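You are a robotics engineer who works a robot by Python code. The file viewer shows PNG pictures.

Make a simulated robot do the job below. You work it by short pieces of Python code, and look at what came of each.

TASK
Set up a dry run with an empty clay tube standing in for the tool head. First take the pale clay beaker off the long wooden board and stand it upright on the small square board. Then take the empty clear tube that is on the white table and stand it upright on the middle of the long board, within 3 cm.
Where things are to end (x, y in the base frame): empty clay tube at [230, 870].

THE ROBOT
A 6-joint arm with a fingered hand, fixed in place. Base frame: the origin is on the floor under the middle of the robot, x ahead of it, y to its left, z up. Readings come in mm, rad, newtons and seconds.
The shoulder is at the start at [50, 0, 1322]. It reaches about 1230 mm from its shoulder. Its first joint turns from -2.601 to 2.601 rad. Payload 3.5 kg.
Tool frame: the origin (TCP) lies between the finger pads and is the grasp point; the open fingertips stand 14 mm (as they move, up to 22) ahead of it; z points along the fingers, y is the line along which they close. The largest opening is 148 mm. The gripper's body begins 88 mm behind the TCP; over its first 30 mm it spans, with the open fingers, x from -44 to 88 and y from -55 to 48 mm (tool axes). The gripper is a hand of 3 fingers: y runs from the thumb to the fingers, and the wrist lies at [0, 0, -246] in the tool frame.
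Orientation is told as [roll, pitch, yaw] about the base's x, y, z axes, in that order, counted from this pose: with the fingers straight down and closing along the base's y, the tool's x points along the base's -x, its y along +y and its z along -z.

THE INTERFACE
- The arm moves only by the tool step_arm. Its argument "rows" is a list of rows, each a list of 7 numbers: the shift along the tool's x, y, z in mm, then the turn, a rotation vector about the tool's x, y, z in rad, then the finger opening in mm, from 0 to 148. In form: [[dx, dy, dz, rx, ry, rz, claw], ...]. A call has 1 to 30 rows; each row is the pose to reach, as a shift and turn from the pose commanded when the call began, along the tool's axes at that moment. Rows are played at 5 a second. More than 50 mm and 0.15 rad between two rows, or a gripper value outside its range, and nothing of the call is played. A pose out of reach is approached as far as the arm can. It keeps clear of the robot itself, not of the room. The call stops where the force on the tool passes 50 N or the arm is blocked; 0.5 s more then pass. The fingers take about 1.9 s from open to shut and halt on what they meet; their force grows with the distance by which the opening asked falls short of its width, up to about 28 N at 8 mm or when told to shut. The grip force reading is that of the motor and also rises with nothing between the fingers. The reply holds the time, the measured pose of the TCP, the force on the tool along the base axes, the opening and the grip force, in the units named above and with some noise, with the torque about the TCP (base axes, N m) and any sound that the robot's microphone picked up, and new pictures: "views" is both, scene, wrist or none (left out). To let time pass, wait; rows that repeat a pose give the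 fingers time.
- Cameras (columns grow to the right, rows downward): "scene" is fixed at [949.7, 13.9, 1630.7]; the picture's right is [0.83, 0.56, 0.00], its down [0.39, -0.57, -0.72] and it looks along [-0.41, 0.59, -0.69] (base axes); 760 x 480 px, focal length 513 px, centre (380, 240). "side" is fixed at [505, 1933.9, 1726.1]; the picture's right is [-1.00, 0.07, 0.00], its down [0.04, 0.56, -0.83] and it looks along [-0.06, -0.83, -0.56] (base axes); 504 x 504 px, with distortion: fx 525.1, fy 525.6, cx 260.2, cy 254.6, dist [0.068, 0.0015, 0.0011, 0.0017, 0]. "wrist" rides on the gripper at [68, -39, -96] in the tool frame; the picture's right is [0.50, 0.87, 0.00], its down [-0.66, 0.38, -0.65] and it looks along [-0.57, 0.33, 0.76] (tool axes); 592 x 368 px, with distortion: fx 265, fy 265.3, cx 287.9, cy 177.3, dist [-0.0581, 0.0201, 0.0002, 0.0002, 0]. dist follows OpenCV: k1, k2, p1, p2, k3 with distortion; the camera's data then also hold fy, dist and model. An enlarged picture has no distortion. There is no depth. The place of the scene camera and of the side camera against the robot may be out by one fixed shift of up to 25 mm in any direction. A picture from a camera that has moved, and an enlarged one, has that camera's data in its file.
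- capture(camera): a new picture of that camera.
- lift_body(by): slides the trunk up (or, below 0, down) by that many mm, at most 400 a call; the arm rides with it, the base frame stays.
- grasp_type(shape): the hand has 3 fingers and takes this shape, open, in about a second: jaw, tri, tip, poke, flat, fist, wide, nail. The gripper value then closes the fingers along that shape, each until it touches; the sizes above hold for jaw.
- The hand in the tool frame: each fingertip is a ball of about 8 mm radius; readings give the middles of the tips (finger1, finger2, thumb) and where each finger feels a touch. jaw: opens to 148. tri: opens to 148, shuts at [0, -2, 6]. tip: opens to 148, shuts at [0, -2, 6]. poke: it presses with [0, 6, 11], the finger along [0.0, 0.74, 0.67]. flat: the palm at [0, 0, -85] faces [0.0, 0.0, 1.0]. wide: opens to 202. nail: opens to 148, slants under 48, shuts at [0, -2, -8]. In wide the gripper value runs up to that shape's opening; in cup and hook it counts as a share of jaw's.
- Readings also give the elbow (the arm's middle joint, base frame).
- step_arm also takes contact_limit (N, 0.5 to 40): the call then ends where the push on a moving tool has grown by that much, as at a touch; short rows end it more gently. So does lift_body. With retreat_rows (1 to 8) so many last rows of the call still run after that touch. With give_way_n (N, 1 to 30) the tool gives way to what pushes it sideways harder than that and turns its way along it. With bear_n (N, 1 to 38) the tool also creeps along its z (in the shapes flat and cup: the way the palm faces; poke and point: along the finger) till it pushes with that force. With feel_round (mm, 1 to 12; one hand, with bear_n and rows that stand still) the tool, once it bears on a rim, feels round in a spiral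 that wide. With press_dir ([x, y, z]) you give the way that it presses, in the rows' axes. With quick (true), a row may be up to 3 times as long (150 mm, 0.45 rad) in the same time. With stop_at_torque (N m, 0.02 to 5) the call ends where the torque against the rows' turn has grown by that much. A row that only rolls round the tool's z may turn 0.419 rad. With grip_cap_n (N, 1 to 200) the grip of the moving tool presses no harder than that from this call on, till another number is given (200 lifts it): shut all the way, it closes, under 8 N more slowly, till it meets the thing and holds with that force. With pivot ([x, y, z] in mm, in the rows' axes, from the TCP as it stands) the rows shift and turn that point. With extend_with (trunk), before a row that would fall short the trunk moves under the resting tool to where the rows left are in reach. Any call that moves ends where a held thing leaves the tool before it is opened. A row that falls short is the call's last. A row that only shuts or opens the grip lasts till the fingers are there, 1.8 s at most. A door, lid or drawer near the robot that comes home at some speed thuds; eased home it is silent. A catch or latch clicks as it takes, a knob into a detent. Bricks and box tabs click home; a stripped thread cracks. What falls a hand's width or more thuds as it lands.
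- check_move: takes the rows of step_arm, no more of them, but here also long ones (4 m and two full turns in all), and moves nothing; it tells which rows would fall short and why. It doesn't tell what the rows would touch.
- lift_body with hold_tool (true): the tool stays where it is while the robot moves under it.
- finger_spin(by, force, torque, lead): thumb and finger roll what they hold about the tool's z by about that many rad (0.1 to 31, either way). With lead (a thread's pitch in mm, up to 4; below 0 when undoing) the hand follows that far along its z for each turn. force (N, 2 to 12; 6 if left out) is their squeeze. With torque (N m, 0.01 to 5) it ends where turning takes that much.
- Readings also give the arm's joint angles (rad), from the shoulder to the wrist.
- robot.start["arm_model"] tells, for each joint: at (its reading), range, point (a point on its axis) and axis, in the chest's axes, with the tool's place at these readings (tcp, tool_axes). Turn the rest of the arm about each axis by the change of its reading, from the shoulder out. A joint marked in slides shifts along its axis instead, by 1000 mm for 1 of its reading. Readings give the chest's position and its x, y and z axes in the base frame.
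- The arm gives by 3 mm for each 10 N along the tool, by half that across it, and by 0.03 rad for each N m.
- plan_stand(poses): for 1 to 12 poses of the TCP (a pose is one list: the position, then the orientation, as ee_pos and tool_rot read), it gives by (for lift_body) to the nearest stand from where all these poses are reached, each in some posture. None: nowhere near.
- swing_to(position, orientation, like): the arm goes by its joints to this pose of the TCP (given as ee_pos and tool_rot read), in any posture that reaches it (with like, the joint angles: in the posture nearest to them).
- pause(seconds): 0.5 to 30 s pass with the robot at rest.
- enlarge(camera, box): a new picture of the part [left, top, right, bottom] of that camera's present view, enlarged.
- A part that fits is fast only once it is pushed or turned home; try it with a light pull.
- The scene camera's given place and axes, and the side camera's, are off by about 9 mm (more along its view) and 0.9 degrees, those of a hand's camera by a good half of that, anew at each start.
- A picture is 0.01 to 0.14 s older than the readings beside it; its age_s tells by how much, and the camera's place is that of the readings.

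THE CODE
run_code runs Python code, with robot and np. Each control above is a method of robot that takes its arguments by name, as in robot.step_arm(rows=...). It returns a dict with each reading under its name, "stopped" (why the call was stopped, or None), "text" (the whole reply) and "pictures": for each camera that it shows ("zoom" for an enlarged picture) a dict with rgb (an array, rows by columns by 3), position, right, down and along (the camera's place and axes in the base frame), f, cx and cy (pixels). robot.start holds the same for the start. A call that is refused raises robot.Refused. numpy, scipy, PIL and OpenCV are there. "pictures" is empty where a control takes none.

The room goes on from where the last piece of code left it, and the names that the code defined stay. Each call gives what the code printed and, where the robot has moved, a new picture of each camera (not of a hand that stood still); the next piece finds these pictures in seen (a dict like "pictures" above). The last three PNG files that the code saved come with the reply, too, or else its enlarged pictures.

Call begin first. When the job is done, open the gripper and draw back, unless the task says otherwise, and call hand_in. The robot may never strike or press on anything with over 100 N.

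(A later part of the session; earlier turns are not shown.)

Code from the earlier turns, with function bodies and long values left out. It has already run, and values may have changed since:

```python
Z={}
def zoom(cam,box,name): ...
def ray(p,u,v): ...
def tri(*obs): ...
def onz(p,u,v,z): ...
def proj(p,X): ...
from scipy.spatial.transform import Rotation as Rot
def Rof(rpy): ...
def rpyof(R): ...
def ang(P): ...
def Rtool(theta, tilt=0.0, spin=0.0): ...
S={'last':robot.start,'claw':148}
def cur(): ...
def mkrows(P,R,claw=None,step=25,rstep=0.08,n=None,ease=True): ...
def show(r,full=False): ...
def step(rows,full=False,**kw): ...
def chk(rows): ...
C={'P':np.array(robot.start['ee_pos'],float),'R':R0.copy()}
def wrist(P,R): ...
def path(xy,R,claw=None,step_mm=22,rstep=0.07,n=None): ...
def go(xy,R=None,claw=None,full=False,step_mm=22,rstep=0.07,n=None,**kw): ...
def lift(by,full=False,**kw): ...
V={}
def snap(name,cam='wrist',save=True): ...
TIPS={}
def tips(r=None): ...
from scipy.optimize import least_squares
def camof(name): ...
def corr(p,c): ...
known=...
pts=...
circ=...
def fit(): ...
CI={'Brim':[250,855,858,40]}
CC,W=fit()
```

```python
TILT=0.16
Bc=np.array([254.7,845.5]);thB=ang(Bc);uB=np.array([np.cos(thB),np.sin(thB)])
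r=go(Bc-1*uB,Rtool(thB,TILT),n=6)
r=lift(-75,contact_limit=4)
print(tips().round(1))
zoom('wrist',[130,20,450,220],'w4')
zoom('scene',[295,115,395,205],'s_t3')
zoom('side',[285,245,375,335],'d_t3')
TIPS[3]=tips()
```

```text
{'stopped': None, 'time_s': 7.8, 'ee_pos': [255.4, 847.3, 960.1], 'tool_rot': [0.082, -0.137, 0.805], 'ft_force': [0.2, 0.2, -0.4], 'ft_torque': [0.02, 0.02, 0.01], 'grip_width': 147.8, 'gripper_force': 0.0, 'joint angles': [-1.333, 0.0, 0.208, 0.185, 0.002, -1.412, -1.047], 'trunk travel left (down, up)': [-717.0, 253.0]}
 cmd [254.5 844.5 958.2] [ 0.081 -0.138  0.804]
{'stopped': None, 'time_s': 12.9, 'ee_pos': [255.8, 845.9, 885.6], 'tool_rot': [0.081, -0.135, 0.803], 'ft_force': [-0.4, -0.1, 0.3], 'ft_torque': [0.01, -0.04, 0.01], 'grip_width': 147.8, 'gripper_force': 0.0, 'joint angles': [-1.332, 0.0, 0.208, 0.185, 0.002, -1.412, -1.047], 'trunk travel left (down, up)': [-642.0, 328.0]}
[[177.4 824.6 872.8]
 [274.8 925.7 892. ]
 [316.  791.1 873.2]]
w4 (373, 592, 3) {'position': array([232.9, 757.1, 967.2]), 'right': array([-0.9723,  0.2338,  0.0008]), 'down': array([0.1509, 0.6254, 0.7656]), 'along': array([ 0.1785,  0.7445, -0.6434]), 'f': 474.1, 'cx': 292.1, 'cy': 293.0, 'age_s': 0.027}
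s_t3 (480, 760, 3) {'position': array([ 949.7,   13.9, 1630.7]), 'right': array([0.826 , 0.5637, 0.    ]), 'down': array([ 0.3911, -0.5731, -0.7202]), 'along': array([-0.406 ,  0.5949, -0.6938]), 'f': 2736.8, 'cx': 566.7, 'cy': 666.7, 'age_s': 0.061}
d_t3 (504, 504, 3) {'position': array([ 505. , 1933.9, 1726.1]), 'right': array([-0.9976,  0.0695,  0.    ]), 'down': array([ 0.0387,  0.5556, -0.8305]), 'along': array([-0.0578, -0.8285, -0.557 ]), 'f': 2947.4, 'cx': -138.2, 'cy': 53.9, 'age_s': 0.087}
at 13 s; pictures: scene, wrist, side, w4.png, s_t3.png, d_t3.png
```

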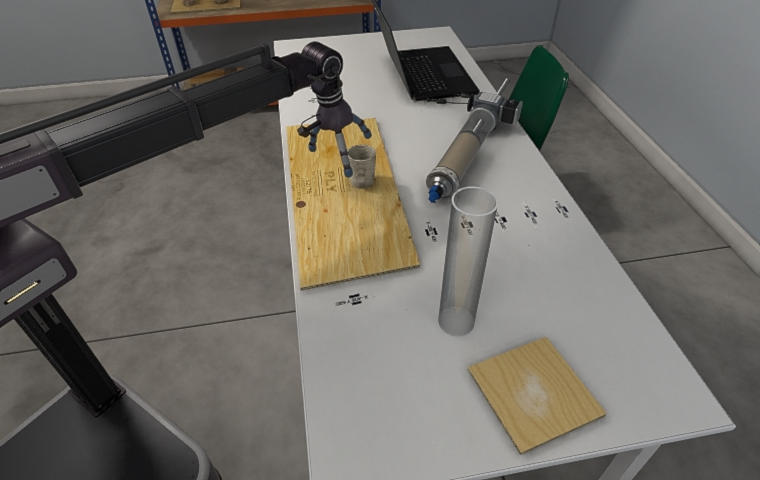

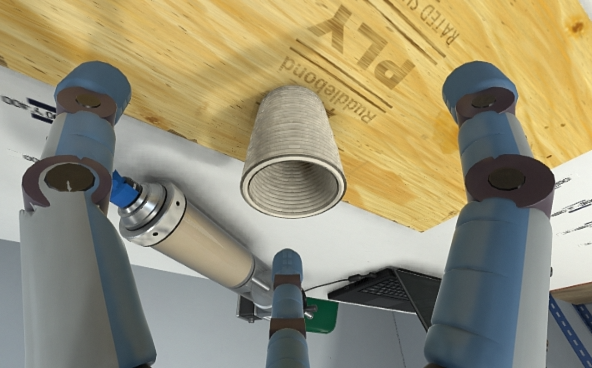

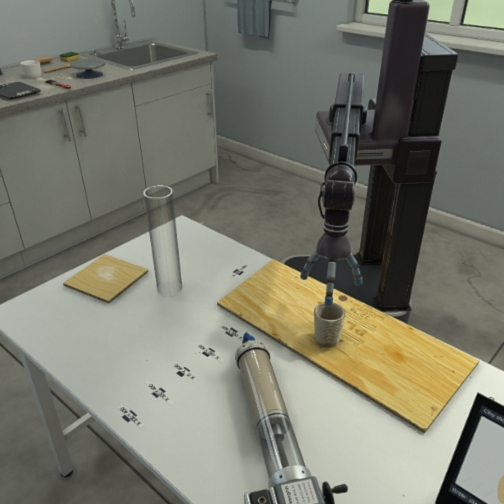

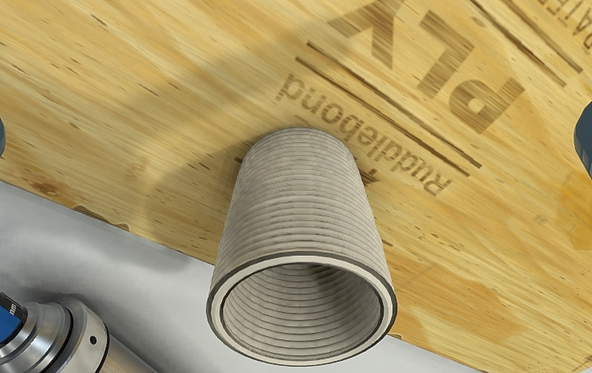

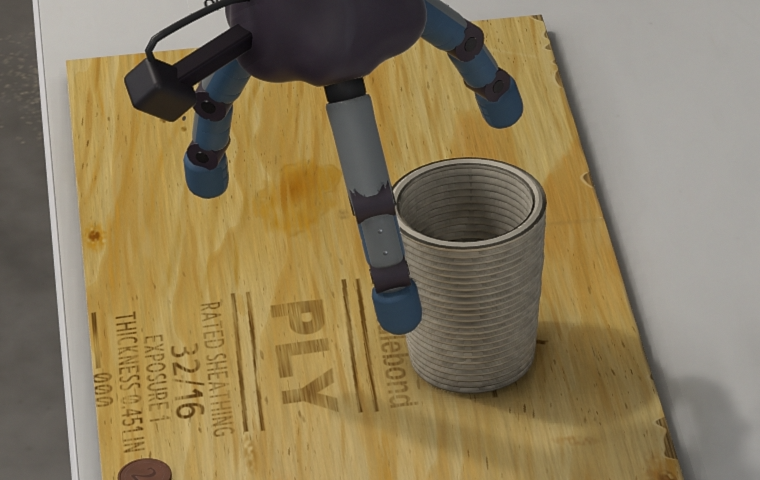

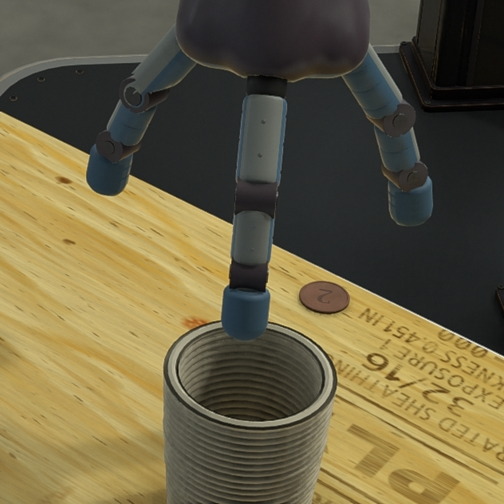

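```python
def cz(n): return corr(Z[n],CC[camof(n)])
def fitcirc(obs,x0,fixz=None):
    def res(x):
        z=x[2] if fixz is None else fixz;out=[]
        for n,u,v in obs:
            o,d=ray(cz(n),u,v);X=o+d*(z-o[2])/d[2];out.append(np.hypot(X[0]-x[0],X[1]-x[1])-x[3])
        return out+[0.001*(x[2]-x0[2])]
    s=least_squares(res,x0);return s.x.round(1),s.fun.round(1)
print(fitcirc([('w4',207,310),('w4',397,308),('w4',302,249),('w4',302,369),('s_t3',547,201),('s_t3',468,157),('s_t3',468,250),('d_t3',163,372),('d_t3',338,378),('d_t3',250,427)],[270,900,845,39]))
a=snap('p0',save=False)['rgb'].astype(float)
r=robot.pause(seconds=3);print(r['text'])
zoom('wrist',[130,20,450,220],'w5')
zoom('scene',[295,115,395,205],'s_t4')
```

```text
(array([265.6, 908.1, 845.5,  39.6]), array([-1.8,  0. , -0.3,  2.4, -0.1, -1.7,  1.6,  0. ,  0.6, -0.6,  0. ]))
time_s: 15.9
ee_pos: [255.9, 845.9, 885.6]
tool_rot: [0.081, -0.135, 0.803]
ft_force: [-0.6, -0.1, 0.0]
mean force: [-0.1, -0.08, 0.03]
ft_torque: [-0.01, 0.02, -0.01]
grip_width: 147.8
gripper_force: 0.1
shape: jaw
fingertips: [[70.9, 41.2, 6.6], [-70.8, 41.4, 6.5], [-0.7, -82.1, 6.0]]
joint angles: [-1.332, 0.0, 0.208, 0.185, 0.002, -1.412, -1.047]
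elbow: [222.6, 712.0, 1128.2]
trunk travel left (down, up): [-642.0, 328.0]
chest position: [-0.0, 0.0, 1126.8]
chest axes: [[1.0, 0.0, 0.0001], [0.0, 1.0, -0.0002], [-0.0001, 0.0002, 1.0]]
w5 (373, 592, 3) {'position': array([232.9, 757. , 967.2]), 'right': array([-0.9723,  0.2338,  0.0007]), 'down': array([0.1509, 0.6254, 0.7656]), 'along': array([ 0.1785,  0.7445, -0.6434]), 'f': 474.1, 'cx': 292.1, 'cy': 293.0, 'age_s': 0.033}
s_t4 (480, 760, 3) {'position': array([ 949.7,   13.9, 1630.7]), 'right': array([0.826 , 0.5637, 0.    ]), 'down': array([ 0.3911, -0.5731, -0.7202]), 'along': array([-0.406 ,  0.5949, -0.6938]), 'f': 2736.8, 'cx': 566.7, 'cy': 666.7, 'age_s': 0.067}
at 16 s; pictures: scene, wrist, side, w5.png, s_t4.png
```

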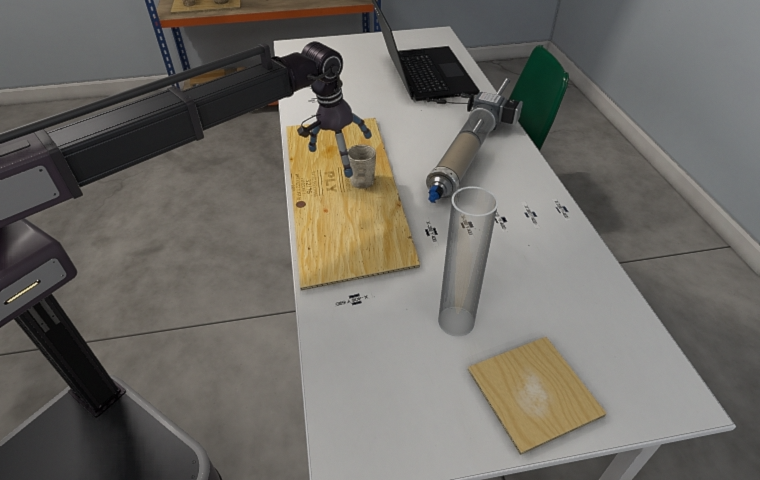

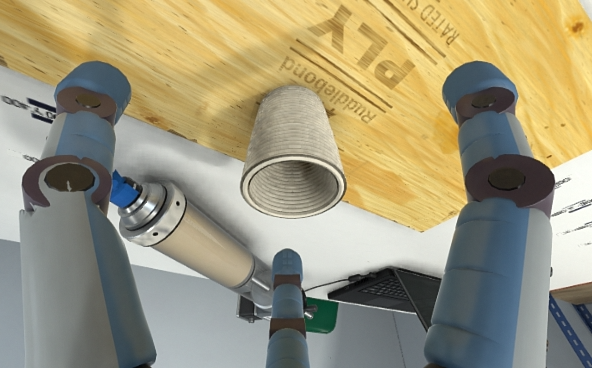

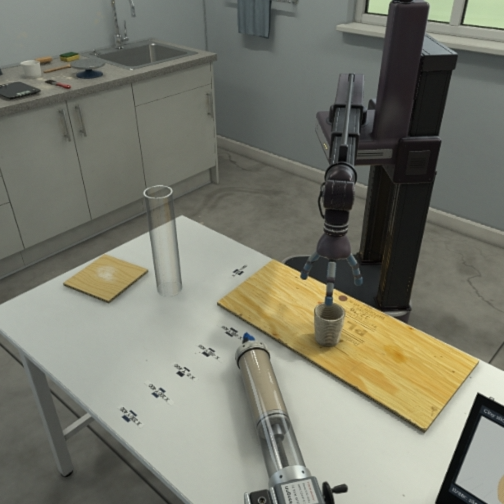

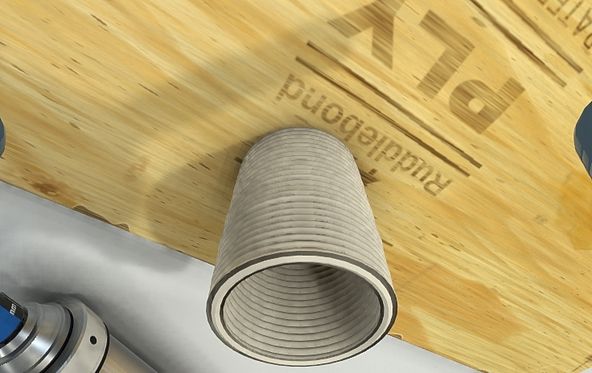

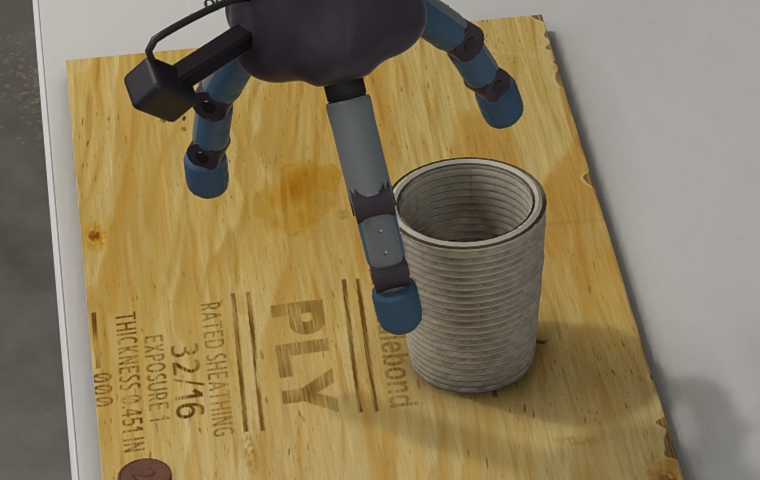

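```python
Bc=np.array([265.6,908.1]);thB=ang(Bc);uB=np.array([np.cos(thB),np.sin(thB)])
r=go(Bc-2*uB-[1,0],Rtool(thB,TILT),n=8)
print(tips().round(1),tips().mean(0))
zoom('wrist',[130,20,450,220],'w6')
```

```text
{'stopped': None, 'time_s': 18.0, 'ee_pos': [264.4, 907.9, 884.0], 'tool_rot': [0.081, -0.135, 0.803], 'ft_force': [0.6, 0.5, 0.4], 'ft_torque': [-0.05, -0.01, -0.03], 'grip_width': 147.8, 'gripper_force': 0.0, 'joint angles': [-1.339, 0.0, 0.237, 0.216, 0.002, -1.412, -1.04], 'trunk travel left (down, up)': [-642.0, 328.0]}
 cmd [264.1 906.2 883.2] [ 0.081 -0.138  0.809]
[[186.  886.6 871.2]
 [283.4 987.7 890.4]
 [324.6 853.1 871.6]] [264.63946466 909.12890475 877.75222664]
w6 (373, 592, 3) {'position': array([242. , 817.4, 966.6]), 'right': array([-0.9721,  0.2347,  0.0018]), 'down': array([0.1524, 0.625 , 0.7655]), 'along': array([ 0.1785,  0.7445, -0.6433]), 'f': 474.1, 'cx': 292.1, 'cy': 293.0, 'age_s': 0.047}
at 18 s; pictures: scene, wrist, side, w6.png
```

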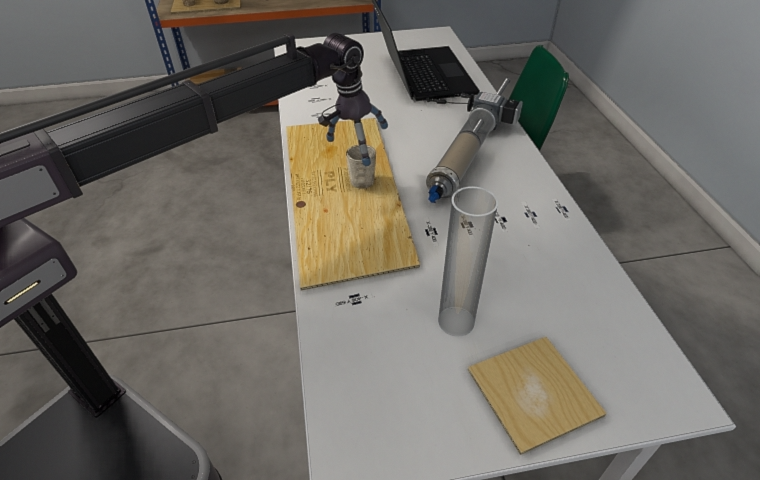

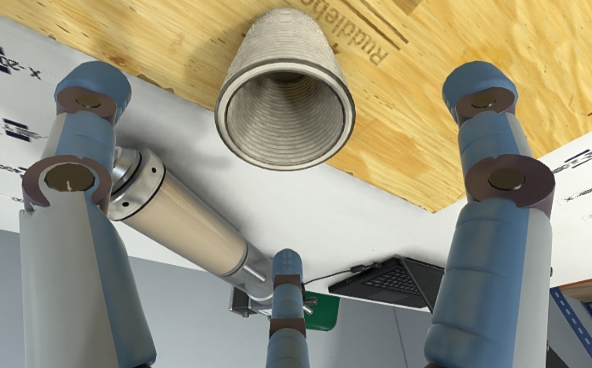

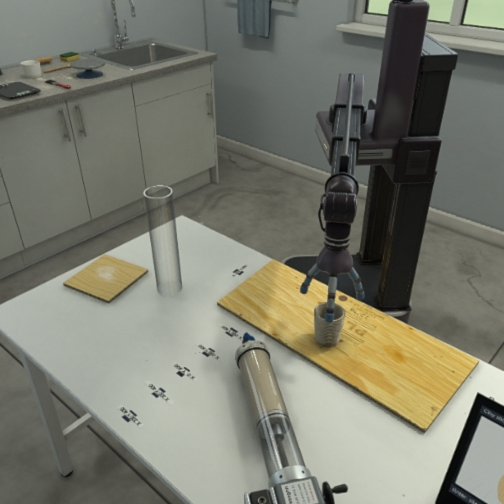

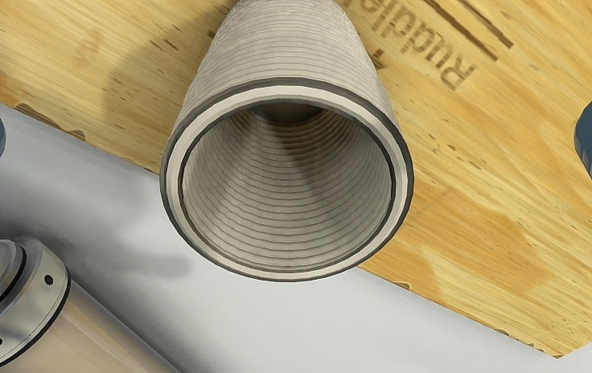

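```python
print(fitcirc([('w6',159,180),('w6',415,178),('w6',290,76),('w6',290,282)],[270,900,845,39],fixz=845))
r=lift(-62,contact_limit=3)
print(tips().round(1),tips().mean(0))
zoom('scene',[310,120,410,210],'s_t5')
zoom('side',[285,265,375,355],'d_t5')
```

```text
(array([265.2, 908. , 845. ,  39.1]), array([ 0.,  0., -0., -0.,  0.]))
{'stopped': None, 'time_s': 22.3, 'ee_pos': [265.9, 908.7, 822.7], 'tool_rot': [0.081, -0.135, 0.803], 'ft_force': [-0.1, -0.2, 0.2], 'ft_torque': [-0.03, -0.01, 0.06], 'grip_width': 147.8, 'gripper_force': 0.0, 'joint angles': [-1.339, 0.0, 0.237, 0.216, 0.002, -1.412, -1.04], 'trunk travel left (down, up)': [-580.0, 390.0]}
[[187.5 887.4 809.9]
 [284.9 988.5 829.1]
 [326.1 853.9 810.3]] [266.13946466 909.92890475 816.45222664]
s_t5 (480, 760, 3) {'position': array([ 949.7,   13.9, 1630.7]), 'right': array([0.826 , 0.5637, 0.    ]), 'down': array([ 0.3911, -0.5731, -0.7202]), 'along': array([-0.406 ,  0.5949, -0.6938]), 'f': 2736.8, 'cx': 486.7, 'cy': 640.0, 'age_s': 0.069}
d_t5 (504, 504, 3) {'position': array([ 505. , 1933.9, 1726.1]), 'right': array([-0.9976,  0.0695,  0.    ]), 'down': array([ 0.0387,  0.5556, -0.8305]), 'along': array([-0.0578, -0.8285, -0.557 ]), 'f': 2952.9, 'cx': -138.9, 'cy': -58.3, 'age_s': 0.095}
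at 22 s; pictures: scene, wrist, side, s_t5.png, d_t5.png
```

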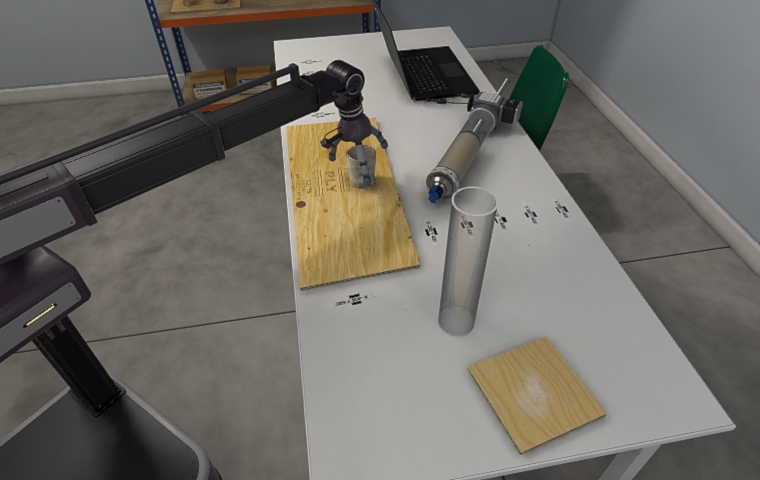

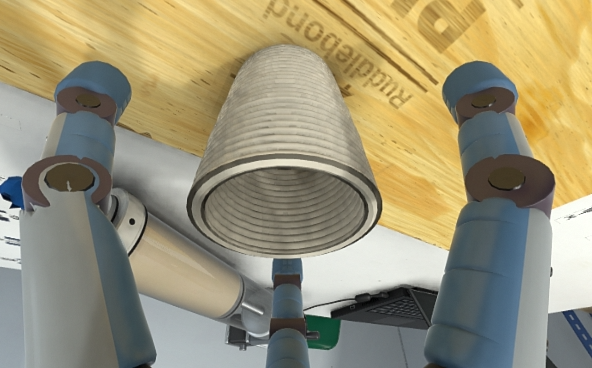

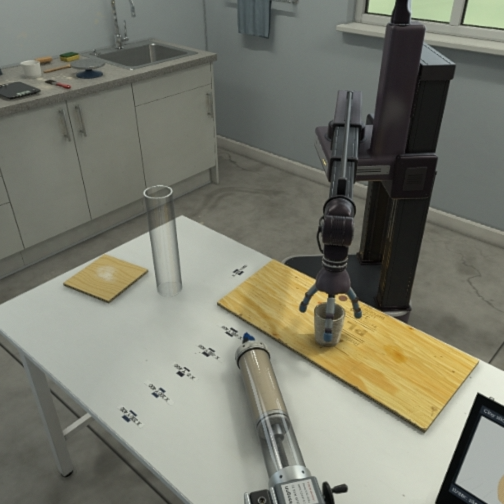

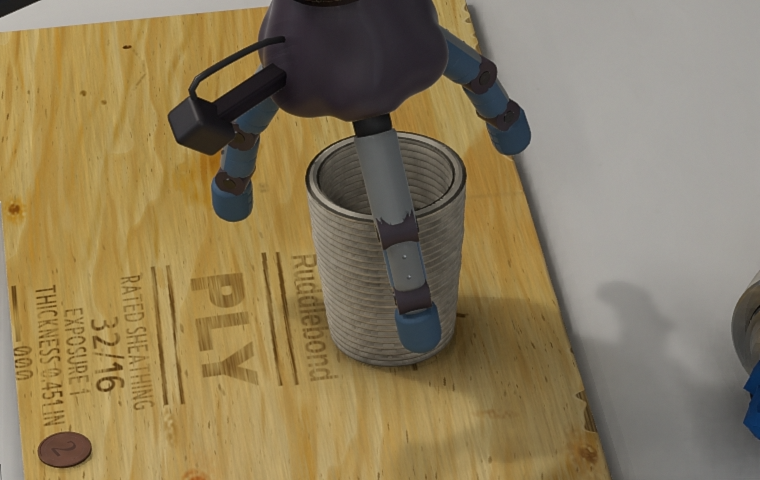

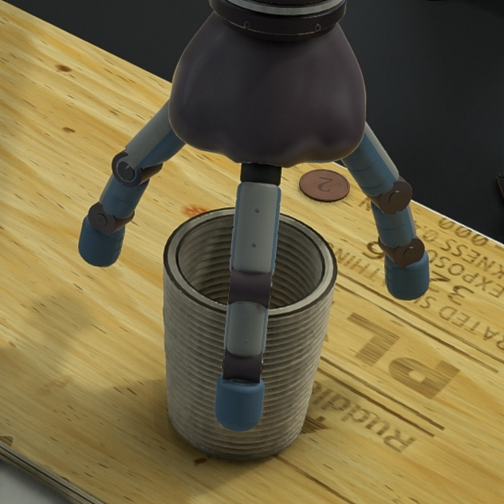

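```python
def grip(c,n=1,full=True,**kw): return step([[0,0,0,0,0,0,c]]*n,full,**kw)
r=go(C['P'][:2]-[0.3,1.2],claw=100,n=1,full=True)
r=grip(0,n=8,grip_cap_n=7)
zoom('scene',[310,120,410,210],'s_t6')
zoom('side',[285,265,375,355],'d_t6')
```

```text
time_s: 23.2
ee_pos: [263.3, 907.1, 822.6]
tool_rot: [0.081, -0.135, 0.803]
ft_force: [-0.2, -0.8, -0.5]
ft_torque: [0.02, -0.01, 0.02]
grip_width: 118.6
gripper_force: 0.1
shape: jaw
fingertips: [[53.9, 30.9, 6.6], [-54.1, 30.8, 6.6], [0.0, -64.7, 5.3]]
joint angles: [-1.339, 0.0, 0.237, 0.216, 0.002, -1.412, -1.04]
elbow: [233.8, 772.4, 1065.2]
joints allow a turn about the tool's z of: [4.014, -1.92]
trunk travel left (down, up): [-580.0, 390.0]
chest position: [-1.1, -1.0, 1065.1]
chest axes: [[1.0, 0.0, 0.0001], [0.0, 1.0, -0.0002], [-0.0001, 0.0002, 1.0]]
 cmd [263.8 905.  821.2] [ 0.081 -0.138  0.809]
time_s: 26.7
ee_pos: [263.2, 907.2, 822.5]
tool_rot: [0.081, -0.135, 0.802]
ft_force: [-0.6, -0.6, 1.1]
mean force: [-0.16, 0.09, -0.07]
ft_torque: [-0.03, 0.01, -0.02]
grip_width: 65.0
gripper_force: 7.3
shape: jaw
fingertips: [[34.0, 18.7, 5.9], [-36.1, 20.2, 6.6], [0.7, -42.2, 5.8]]
touch: [[29.5, 17.1, 6.2], [-31.2, 16.3, 5.1], [0.6, -36.8, 6.0]]
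joint angles: [-1.339, 0.0, 0.237, 0.216, 0.002, -1.414, -1.04]
elbow: [233.8, 772.4, 1065.2]
joints allow a turn about the tool's z of: [4.014, -1.92]
trunk travel left (down, up): [-580.0, 390.0]
chest position: [-1.1, -1.0, 1065.1]
chest axes: [[1.0, 0.0, 0.0001], [0.0, 1.0, -0.0002], [-0.0001, 0.0002, 1.0]]
s_t6 (480, 760, 3) {'position': array([ 949.7,   13.9, 1630.7]), 'right': array([0.826 , 0.5637, 0.    ]), 'down': array([ 0.3911, -0.5731, -0.7202]), 'along': array([-0.406 ,  0.5949, -0.6938]), 'f': 2736.8, 'cx': 486.7, 'cy': 640.0, 'age_s': 0.114}
d_t6 (504, 504, 3) {'position': array([ 505. , 1933.9, 1726.1]), 'right': array([-0.9976,  0.0695,  0.    ]), 'down': array([ 0.0387,  0.5556, -0.8305]), 'along': array([-0.0578, -0.8285, -0.557 ]), 'f': 2952.9, 'cx': -138.9, 'cy': -58.3, 'age_s': 0.073}
at 27 s; pictures: scene, wrist, side, s_t6.png, d_t6.png
```

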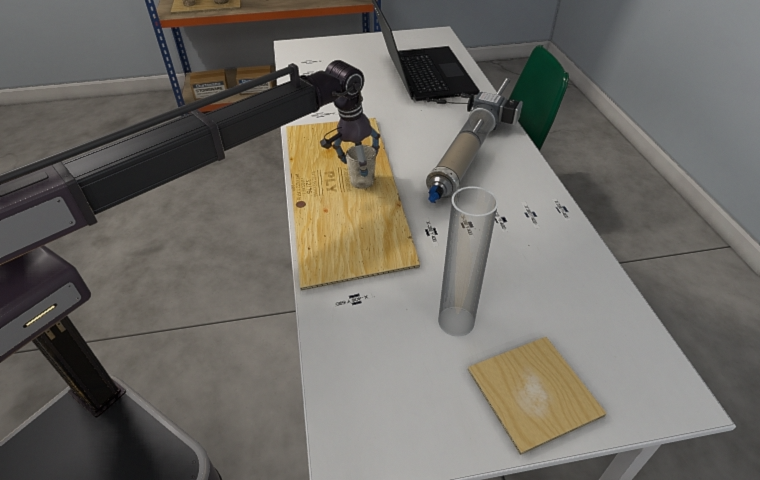

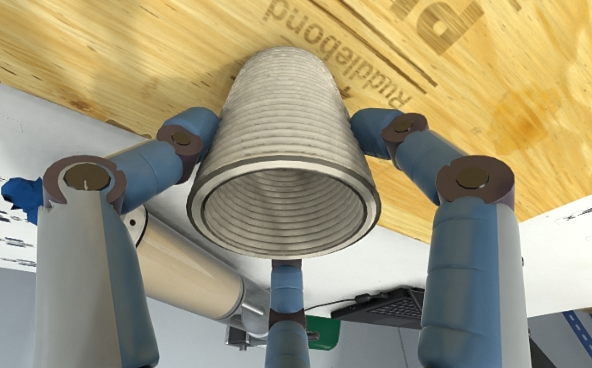

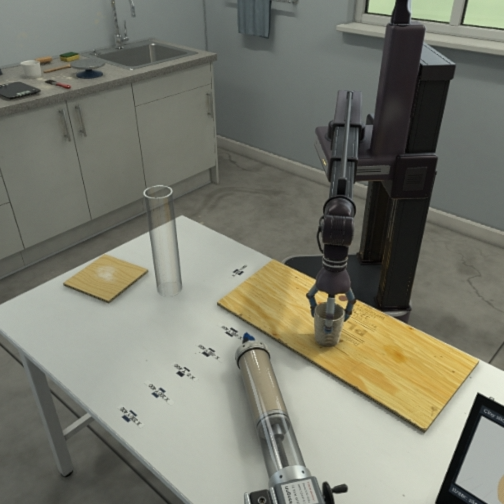

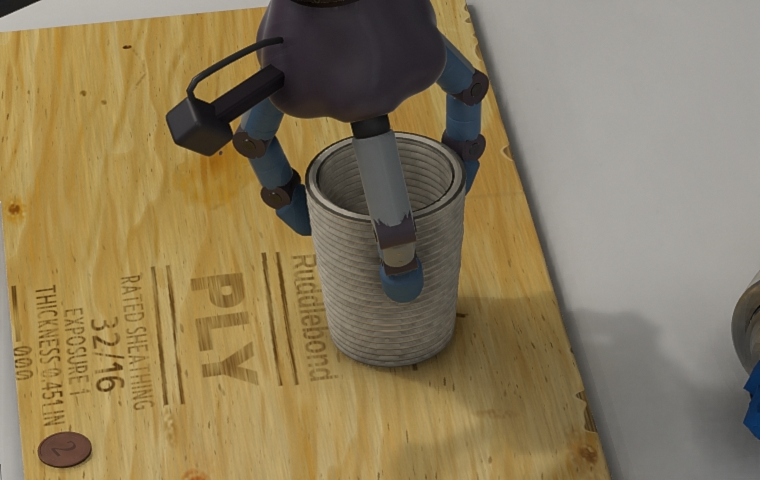

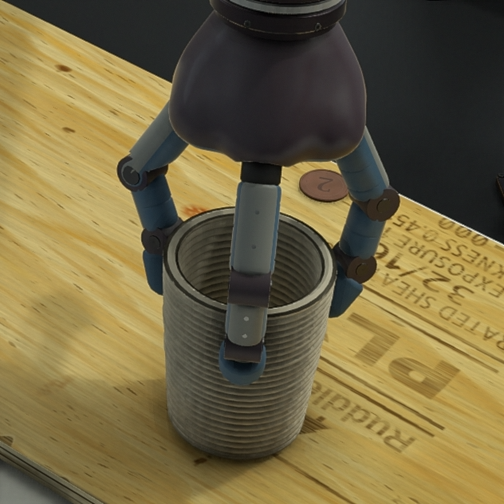

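```python
ZG=S['last']['ee_pos'][2]
r=lift(20,contact_limit=12)
r=robot.pause(seconds=1.5);S['last']=r;print(r['text'])
zoom('scene',[310,115,410,205],'s_t7')
zoom('side',[285,260,375,350],'d_t7')
```

```text
{'stopped': None, 'time_s': 28.5, 'ee_pos': [264.0, 907.2, 841.9], 'tool_rot': [0.082, -0.136, 0.801], 'ft_force': [0.0, 0.5, -1.0], 'ft_torque': [0.01, 0.0, -0.01], 'grip_width': 65.0, 'gripper_force': 7.0, 'joint angles': [-1.339, 0.0, 0.237, 0.216, 0.002, -1.412, -1.04], 'trunk travel left (down, up)': [-600.0, 370.0]}
time_s: 30.0
ee_pos: [264.0, 907.3, 841.9]
tool_rot: [0.082, -0.136, 0.801]
ft_force: [-0.5, -0.3, -1.3]
mean force: [-0.02, 0.02, -1.48]
ft_torque: [0.01, 0.01, 0.01]
grip_width: 65.0
gripper_force: 7.3
shape: jaw
fingertips: [[34.0, 18.7, 5.9], [-35.1, 20.2, 5.6], [0.7, -42.2, 5.8]]
touch: [[29.4, 16.7, 6.5], [-30.7, 18.0, 4.6], [1.5, -35.9, 5.8]]
joint angles: [-1.339, 0.0, 0.237, 0.216, 0.002, -1.412, -1.04]
elbow: [234.8, 772.8, 1084.4]
trunk travel left (down, up): [-600.0, 370.0]
chest position: [-0.7, 0.2, 1084.5]
chest axes: [[1.0, 0.0, 0.0], [0.0, 1.0, -0.0003], [0.0, 0.0003, 1.0]]
s_t7 (480, 760, 3) {'position': array([ 949.7,   13.9, 1630.7]), 'right': array([0.826 , 0.5637, 0.    ]), 'down': array([ 0.3911, -0.5731, -0.7202]), 'along': array([-0.406 ,  0.5949, -0.6938]), 'f': 2736.8, 'cx': 486.7, 'cy': 666.7, 'age_s': 0.087}
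d_t7 (504, 504, 3) {'position': array([ 505. , 1933.9, 1726.1]), 'right': array([-0.9976,  0.0695,  0.    ]), 'down': array([ 0.0387,  0.5556, -0.8305]), 'along': array([-0.0578, -0.8285, -0.557 ]), 'f': 2952.9, 'cx': -138.9, 'cy': -30.3, 'age_s': 0.113}
at 30 s; pictures: scene, wrist, side, s_t7.png, d_t7.png
```

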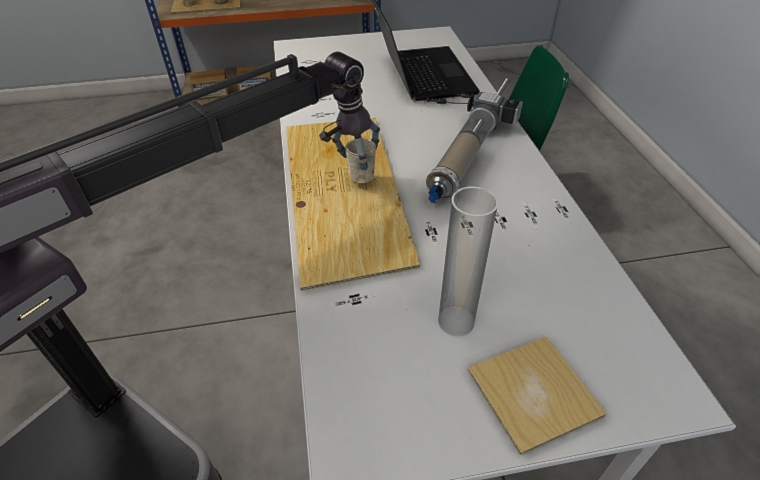

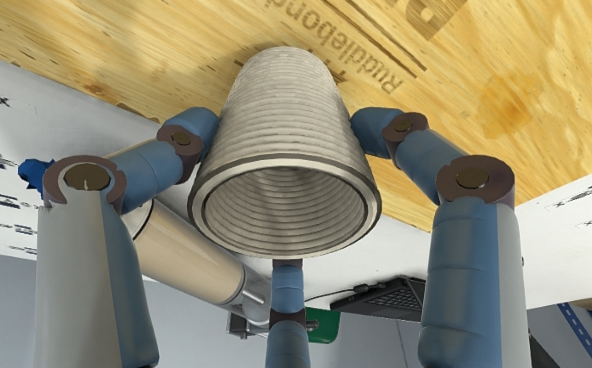

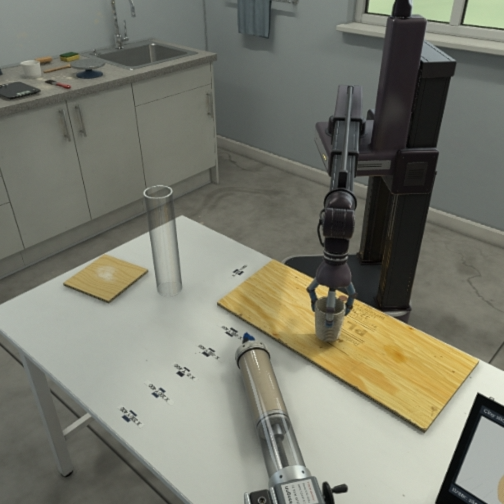

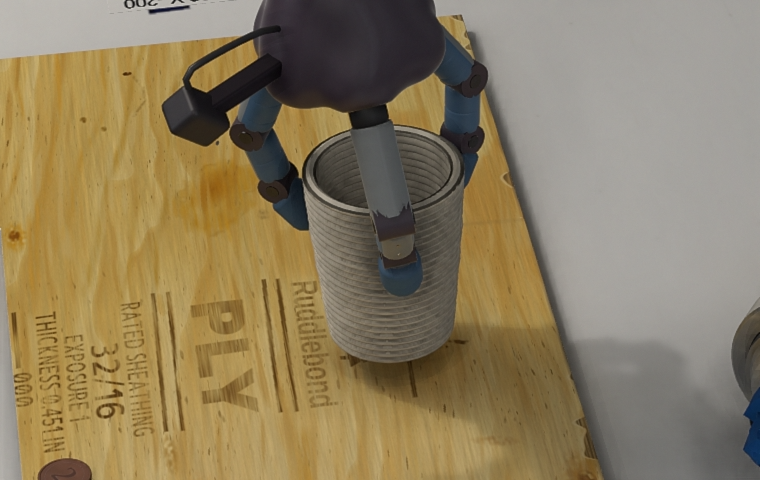

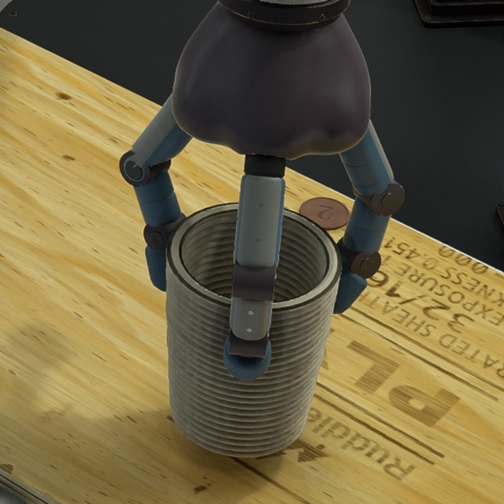

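```python
def pol(th,rad): return np.array([50+rad*np.cos(th),rad*np.sin(th)])
def gopol(th,rad,tilt,n=None,full=False,**kw):
    P0,Rc=C['P'],C['R'];zw=wrist(P0,Rc)[2];th0=ang(P0);r0=np.hypot(P0[0]-50,P0[1])
    L=np.hypot(rad-r0,(th-th0)*max(rad,r0))
    if n is None: n=int(min(30,max(4,np.ceil(L/16))))
    s=np.arange(1,n+1)/n;s=0.3*s+0.7*(1-np.cos(np.pi*s))/2
    Rend=Rtool(th,tilt);Rz=lambda a:Rot.from_euler('z',a).as_matrix()
    w=Rot.from_matrix((Rz(th-th0)@Rc).T@Rend).as_rotvec()
    rows=[]
    for k in s:
        Rk=Rz((th-th0)*k)@Rc@Rot.from_rotvec(w*k).as_matrix()
        Pk=np.array([*pol(th0+(th-th0)*k,r0+(rad-r0)*k),zw+246*Rk[2,2]])
        rows.append([*(Rc.T@(Pk-P0)),*Rot.from_matrix(Rc.T@Rk).as_rotvec(),S['claw']])
    r=step(rows,full,**kw)
    if r['stopped'] is None: C['P'],C['R']=Pk,Rk
    else: C['P'],C['R']=cur()
    print(' cmd',C['P'].round(1),rpyof(C['R']).round(3))
    return r
Qc=np.array([899.2,581.7]);thQ=ang(Qc);rQ=np.hypot(Qc[0]-50,Qc[1]);print(thQ,rQ)
r=lift(90)
if r['stopped'] is None: r=gopol(ang(C['P']),720,TILT)
if r['stopped'] is None: r=gopol(thQ,720,TILT,full=True)
```

```text
0.6005861484305579 1029.3277077782373
{'stopped': None, 'time_s': 31.6, 'ee_pos': [263.9, 907.3, 931.9], 'tool_rot': [0.082, -0.136, 0.801], 'ft_force': [-0.3, 0.6, -1.5], 'ft_torque': [0.02, -0.01, 0.0], 'grip_width': 65.5, 'gripper_force': 7.1, 'joint angles': [-1.339, 0.0, 0.237, 0.215, 0.002, -1.412, -1.042], 'trunk travel left (down, up)': [-690.0, 280.0]}
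{'stopped': None, 'time_s': 35.1, 'ee_pos': [215.1, 703.3, 933.0], 'tool_rot': [0.082, -0.137, 0.811], 'ft_force': [1.2, 0.3, -1.5], 'ft_torque': [-0.01, 0.04, 0.02], 'grip_width': 65.5, 'gripper_force': 7.0, 'joint angles': [-1.339, 0.0, 0.133, 0.112, 0.002, -1.41, -1.049], 'trunk travel left (down, up)': [-690.0, 280.0]}
 cmd [215.6 700.7 931.2] [ 0.081 -0.138  0.81 ]
time_s: 39.2
ee_pos: [505.9, 559.4, 932.0]
tool_rot: [0.08, -0.14, 0.358]
ft_force: [0.2, 0.3, -2.3]
ft_torque: [0.01, 0.0, 0.03]
grip_width: 65.6
gripper_force: 7.1
shape: jaw
fingertips: [[34.0, 18.7, 5.9], [-35.3, 21.2, 5.8], [0.7, -42.2, 5.8]]
touch: [[29.6, 17.6, 5.4], [-31.0, 17.0, 4.4], [1.0, -35.6, 6.3]]
joint angles: [-0.887, 0.0, 0.131, 0.112, 0.0, -1.412, -1.047]
elbow: [417.8, 449.8, 1175.0]
out of reach, approached as far as the arm can: row 18 (row 18: the arm can't take that pose from this posture; short by 12.0 mm and 0.017 rad)
joints allow a turn about the tool's z of: [4.014, -1.92]
trunk travel left (down, up): [-690.0, 280.0]
chest position: [0.3, -1.1, 1174.0]
chest axes: [[1.0, 0.0, -0.0001], [0.0, 1.0, -0.0002], [0.0001, 0.0002, 1.0]]
 cmd [644.  406.9 931.2] [ 0.081 -0.138  0.071]
at 39 s; pictures: scene, wrist, side
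```

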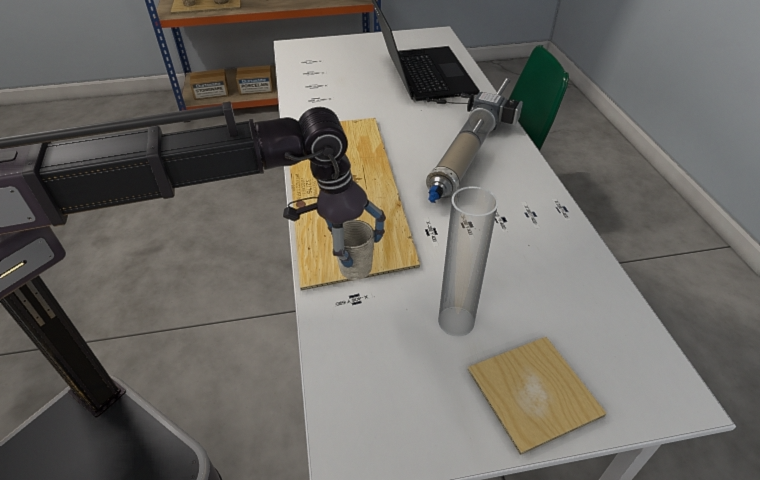

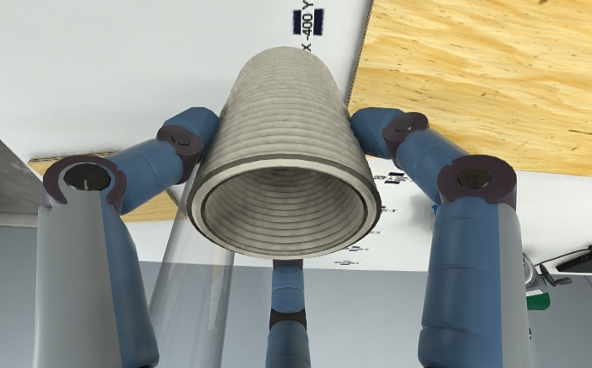

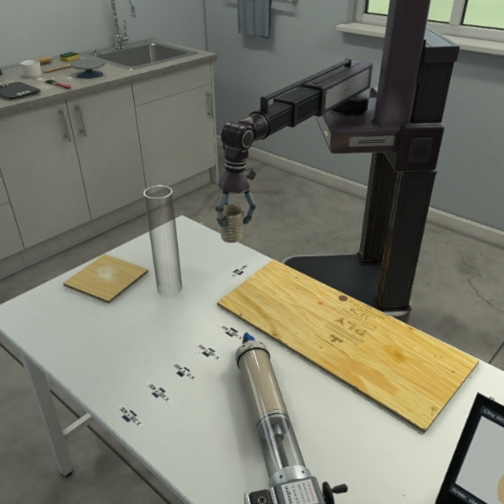

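```python
def sync():
    C['P'],C['R']=cur()
def polrows(th,rad,tilt,n=None,spin=0.):
    P0,Rc=C['P'],C['R'];zw=wrist(P0,Rc)[2];th0=ang(P0);r0=np.hypot(P0[0]-50,P0[1])
    L=np.hypot(rad-r0,(th-th0)*max(rad,r0))
    Rend=Rtool(th,tilt,spin);Rz=lambda a:Rot.from_euler('z',a).as_matrix()
    w=Rot.from_matrix((Rz(th-th0)@Rc).T@Rend).as_rotvec()
    if n is None: n=int(min(30,max(4,np.ceil(L/14),np.ceil(np.linalg.norm(w)/0.06))))
    s=np.arange(1,n+1)/n;s=0.3*s+0.7*(1-np.cos(np.pi*s))/2
    rows=[]
    for k in s:
        Rk=Rz((th-th0)*k)@Rc@Rot.from_rotvec(w*k).as_matrix()
        Pk=np.array([*pol(th0+(th-th0)*k,r0+(rad-r0)*k),zw+246*Rk[2,2]])
        rows.append([float(x) for x in [*(Rc.T@(Pk-P0)),*Rot.from_matrix(Rc.T@Rk).as_rotvec(),S['claw']]])
    return rows
def gopol(th,rad,tilt,n=None,full=False,spin=0.,**kw):
    sync();rows=polrows(th,rad,tilt,n,spin)
    t=robot.check_move(rows=rows)['text']
    if 'every row is in reach' not in t: print('NOT MOVED',t);return False
    r=step(rows,full,**kw);sync()
    if 'out of reach' in r['text']: print(r['text']);return False
    return r['stopped'] is None
ok=gopol(0.74,720,TILT)
if ok: ok=gopol(thQ,720,TILT)
print(ok)
zoom('scene',[360,170,620,460],'s8')
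```

```text
{'stopped': None, 'time_s': 41.4, 'ee_pos': [581.9, 484.0, 931.9], 'tool_rot': [0.083, -0.132, 0.213], 'ft_force': [0.2, -0.3, -1.3], 'ft_torque': [-0.02, -0.01, 0.0], 'grip_width': 65.6, 'gripper_force': 7.4, 'joint angles': [-0.738, 0.0, 0.129, 0.112, 0.005, -1.415, -1.051], 'trunk travel left (down, up)': [-690.0, 280.0]}
{'stopped': None, 'time_s': 43.1, 'ee_pos': [632.2, 423.1, 932.7], 'tool_rot': [0.08, -0.141, 0.091], 'ft_force': [-0.2, 0.3, -0.9], 'ft_torque': [0.0, 0.0, 0.01], 'grip_width': 65.5, 'gripper_force': 7.1, 'joint angles': [-0.628, 0.0, 0.129, 0.112, -0.003, -1.408, -1.04], 'trunk travel left (down, up)': [-690.0, 280.0]}
time_s: 43.1
ee_pos: [632.2, 423.1, 932.7]
tool_rot: [0.08, -0.141, 0.091]
ft_force: [-0.2, 0.3, -0.9]
ft_torque: [0.0, 0.0, 0.01]
grip_width: 65.5
gripper_force: 7.1
shape: jaw
fingertips: [[34.0, 18.7, 5.9], [-34.4, 19.7, 5.6], [0.7, -42.2, 5.8]]
touch: [[29.4, 17.0, 5.8], [-31.8, 17.4, 5.1], [0.8, -35.8, 5.8]]
joint angles: [-0.628, 0.0, 0.129, 0.112, -0.003, -1.408, -1.04]
elbow: [521.0, 341.5, 1177.0]
out of reach, approached as far as the arm can: row 7 (row 7: the arm can't take that pose from this posture; short by 12.0 mm and 0.017 rad)
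joints allow a turn about the tool's z of: [4.014, -1.92]
trunk travel left (down, up): [-690.0, 280.0]
chest position: [0.2, -1.1, 1174.5]
chest axes: [[1.0, 0.0, 0.0], [0.0, 1.0, -0.0002], [0.0, 0.0002, 1.0]]
False
s8 (480, 760, 3) {'position': array([ 949.7,   13.9, 1630.7]), 'right': array([0.826 , 0.5637, 0.    ]), 'down': array([ 0.3911, -0.5731, -0.7202]), 'along': array([-0.406 ,  0.5949, -0.6938]), 'f': 849.4, 'cx': 197.9, 'cy': 115.9, 'age_s': 0.095}
at 43 s; pictures: scene, wrist, side, s8.png
```

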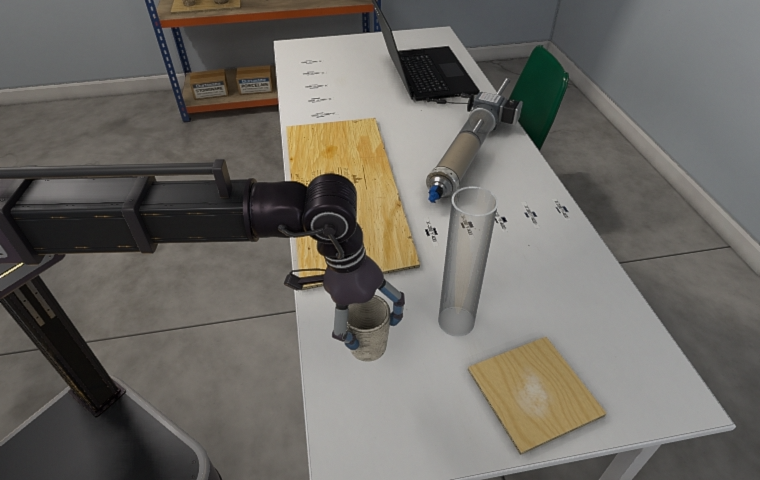

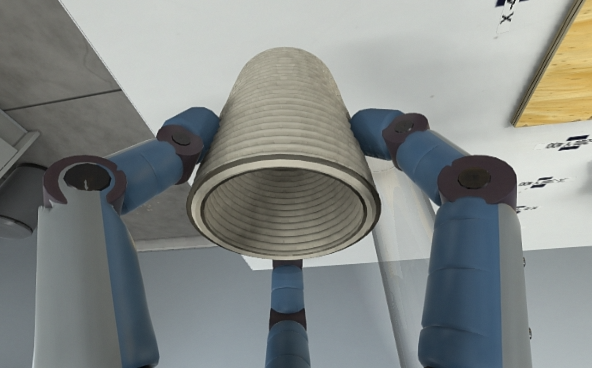

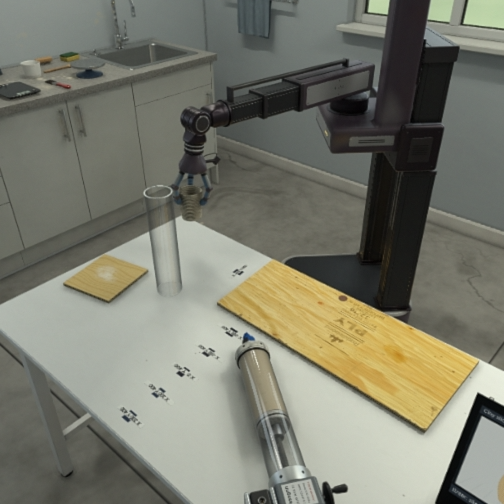

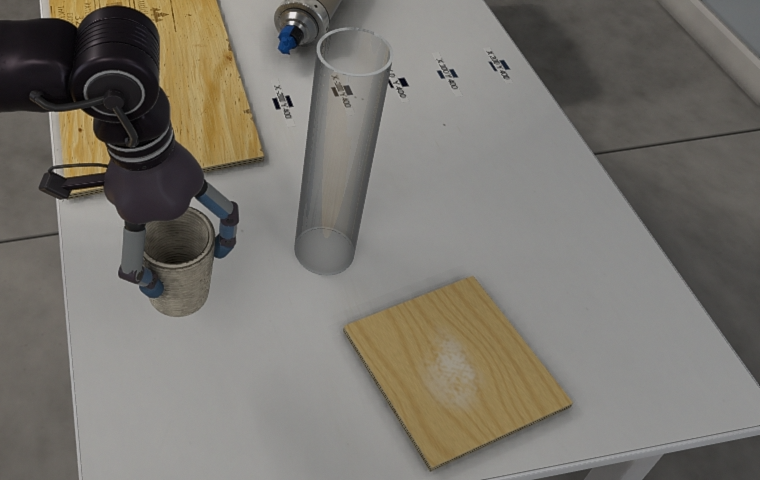

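```python
import re,ast
def cm_tips(row):
    r=robot.check_move(rows=[[float(x) for x in row]+[S['claw']]])
    return np.array(ast.literal_eval(re.search(r'\(base frame\): (\[\[.*\]\])',r['text']).group(1)))
def cmdpose():
    t0=cm_tips([0,0,0,0,0,0]).mean(0)
    ax=[(cm_tips([*(3000*np.eye(3)[i]),0,0,0]).mean(0)-t0)/3000 for i in range(2)]
    M=np.array([ax[0],ax[1],np.cross(ax[0],ax[1])]).T
    U,_,Vt=np.linalg.svd(M);R=U@Vt
    return t0-R@np.mean(S['last']['fingertips'],0),R
P,R=cmdpose();print(P,rpyof(R),wrist(P,R),cur()[0],rpyof(cur()[1]))
for dz in (-3,-2,-1,-.5,0,.5,1,2,3):
    print(dz,robot.check_move(rows=[[*map(float,R.T@np.array([0,0,dz])),0,0,0,0]])['text'].split('\n')[0][:120])
```

```text
Traceback (most recent call last):
  File "code19", line 12, in <module>
    P,R=cmdpose();print(P,rpyof(R),wrist(P,R),cur()[0],rpyof(cur()[1]))
        ~~~~~~~^^
  File "code19", line 8, in cmdpose
    ax=[(cm_tips([*(3000*np.eye(3)[i]),0,0,0]).mean(0)-t0)/3000 for i in range(2)]
         ~~~~~~~^^^^^^^^^^^^^^^^^^^^^^^^^^^^^^
  File "code19", line 4, in cm_tips
    r=robot.check_move(rows=[[float(x) for x in row]+[S['claw']]])
Refused: 3000.0 is not a number from -1500 to 1500
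at 43 s; pictures: scene, wrist, side
```

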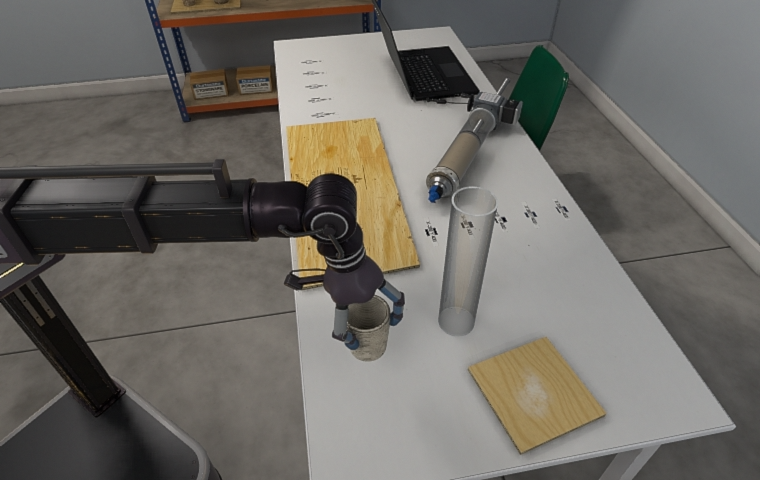

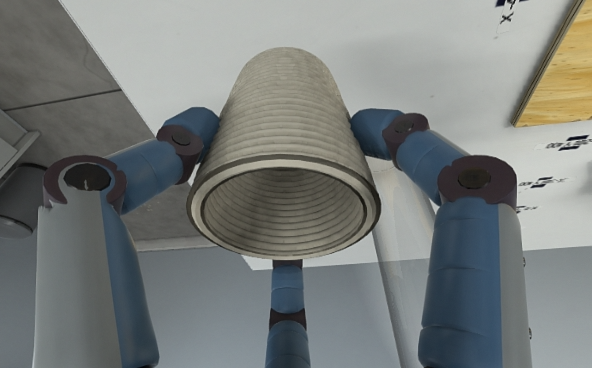

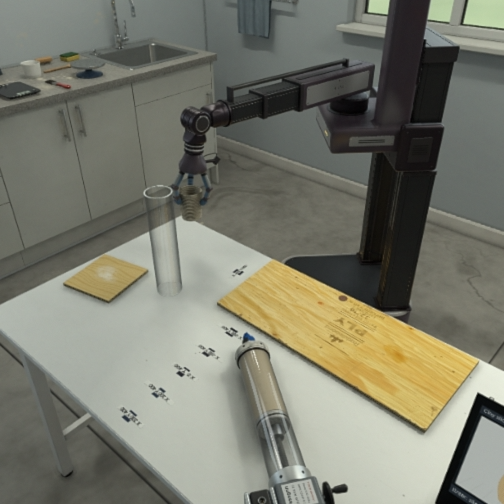

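```python
def cmdpose():
    t0=cm_tips([0,0,0,0,0,0]).mean(0)
    ax=[(cm_tips([*(1400*np.eye(3)[i]),0,0,0]).mean(0)-t0)/1400 for i in range(3)]
    U,_,Vt=np.linalg.svd(np.array(ax).T);R=U@Vt
    return t0-R@np.mean(S['last']['fingertips'],0),R
P,R=cmdpose();print(P,rpyof(R),wrist(P,R),cur()[0],rpyof(cur()[1]))
for dz in (-3,-2,-1,-.5,0,.5,1,2,3):
    print(dz,robot.check_move(rows=[[*map(float,R.T@np.array([0,0,dz])),0,0,0,0]])['text'].split('\n')[0][:120])
```

```text
[634.19968495 422.06432737 932.13798943] [ 0.08013439 -0.14224149  0.0913975 ] [ 601.38044516  399.28184605 1174.87211568] [632.2 423.1 932.7] [ 0.08  -0.141  0.091]
-3 every row is in reach
-2 every row is in reach
-1 every row is in reach
-0.5 every row is in reach
0 every row is in reach
0.5 every row is in reach
1 every row is in reach
2 every row is in reach
3 would fall short: row 1 (row 1: the arm can't take that pose from this posture; short by 3.0 mm and 0.0 rad; no clear po
at 43 s; pictures: scene, wrist, side
```

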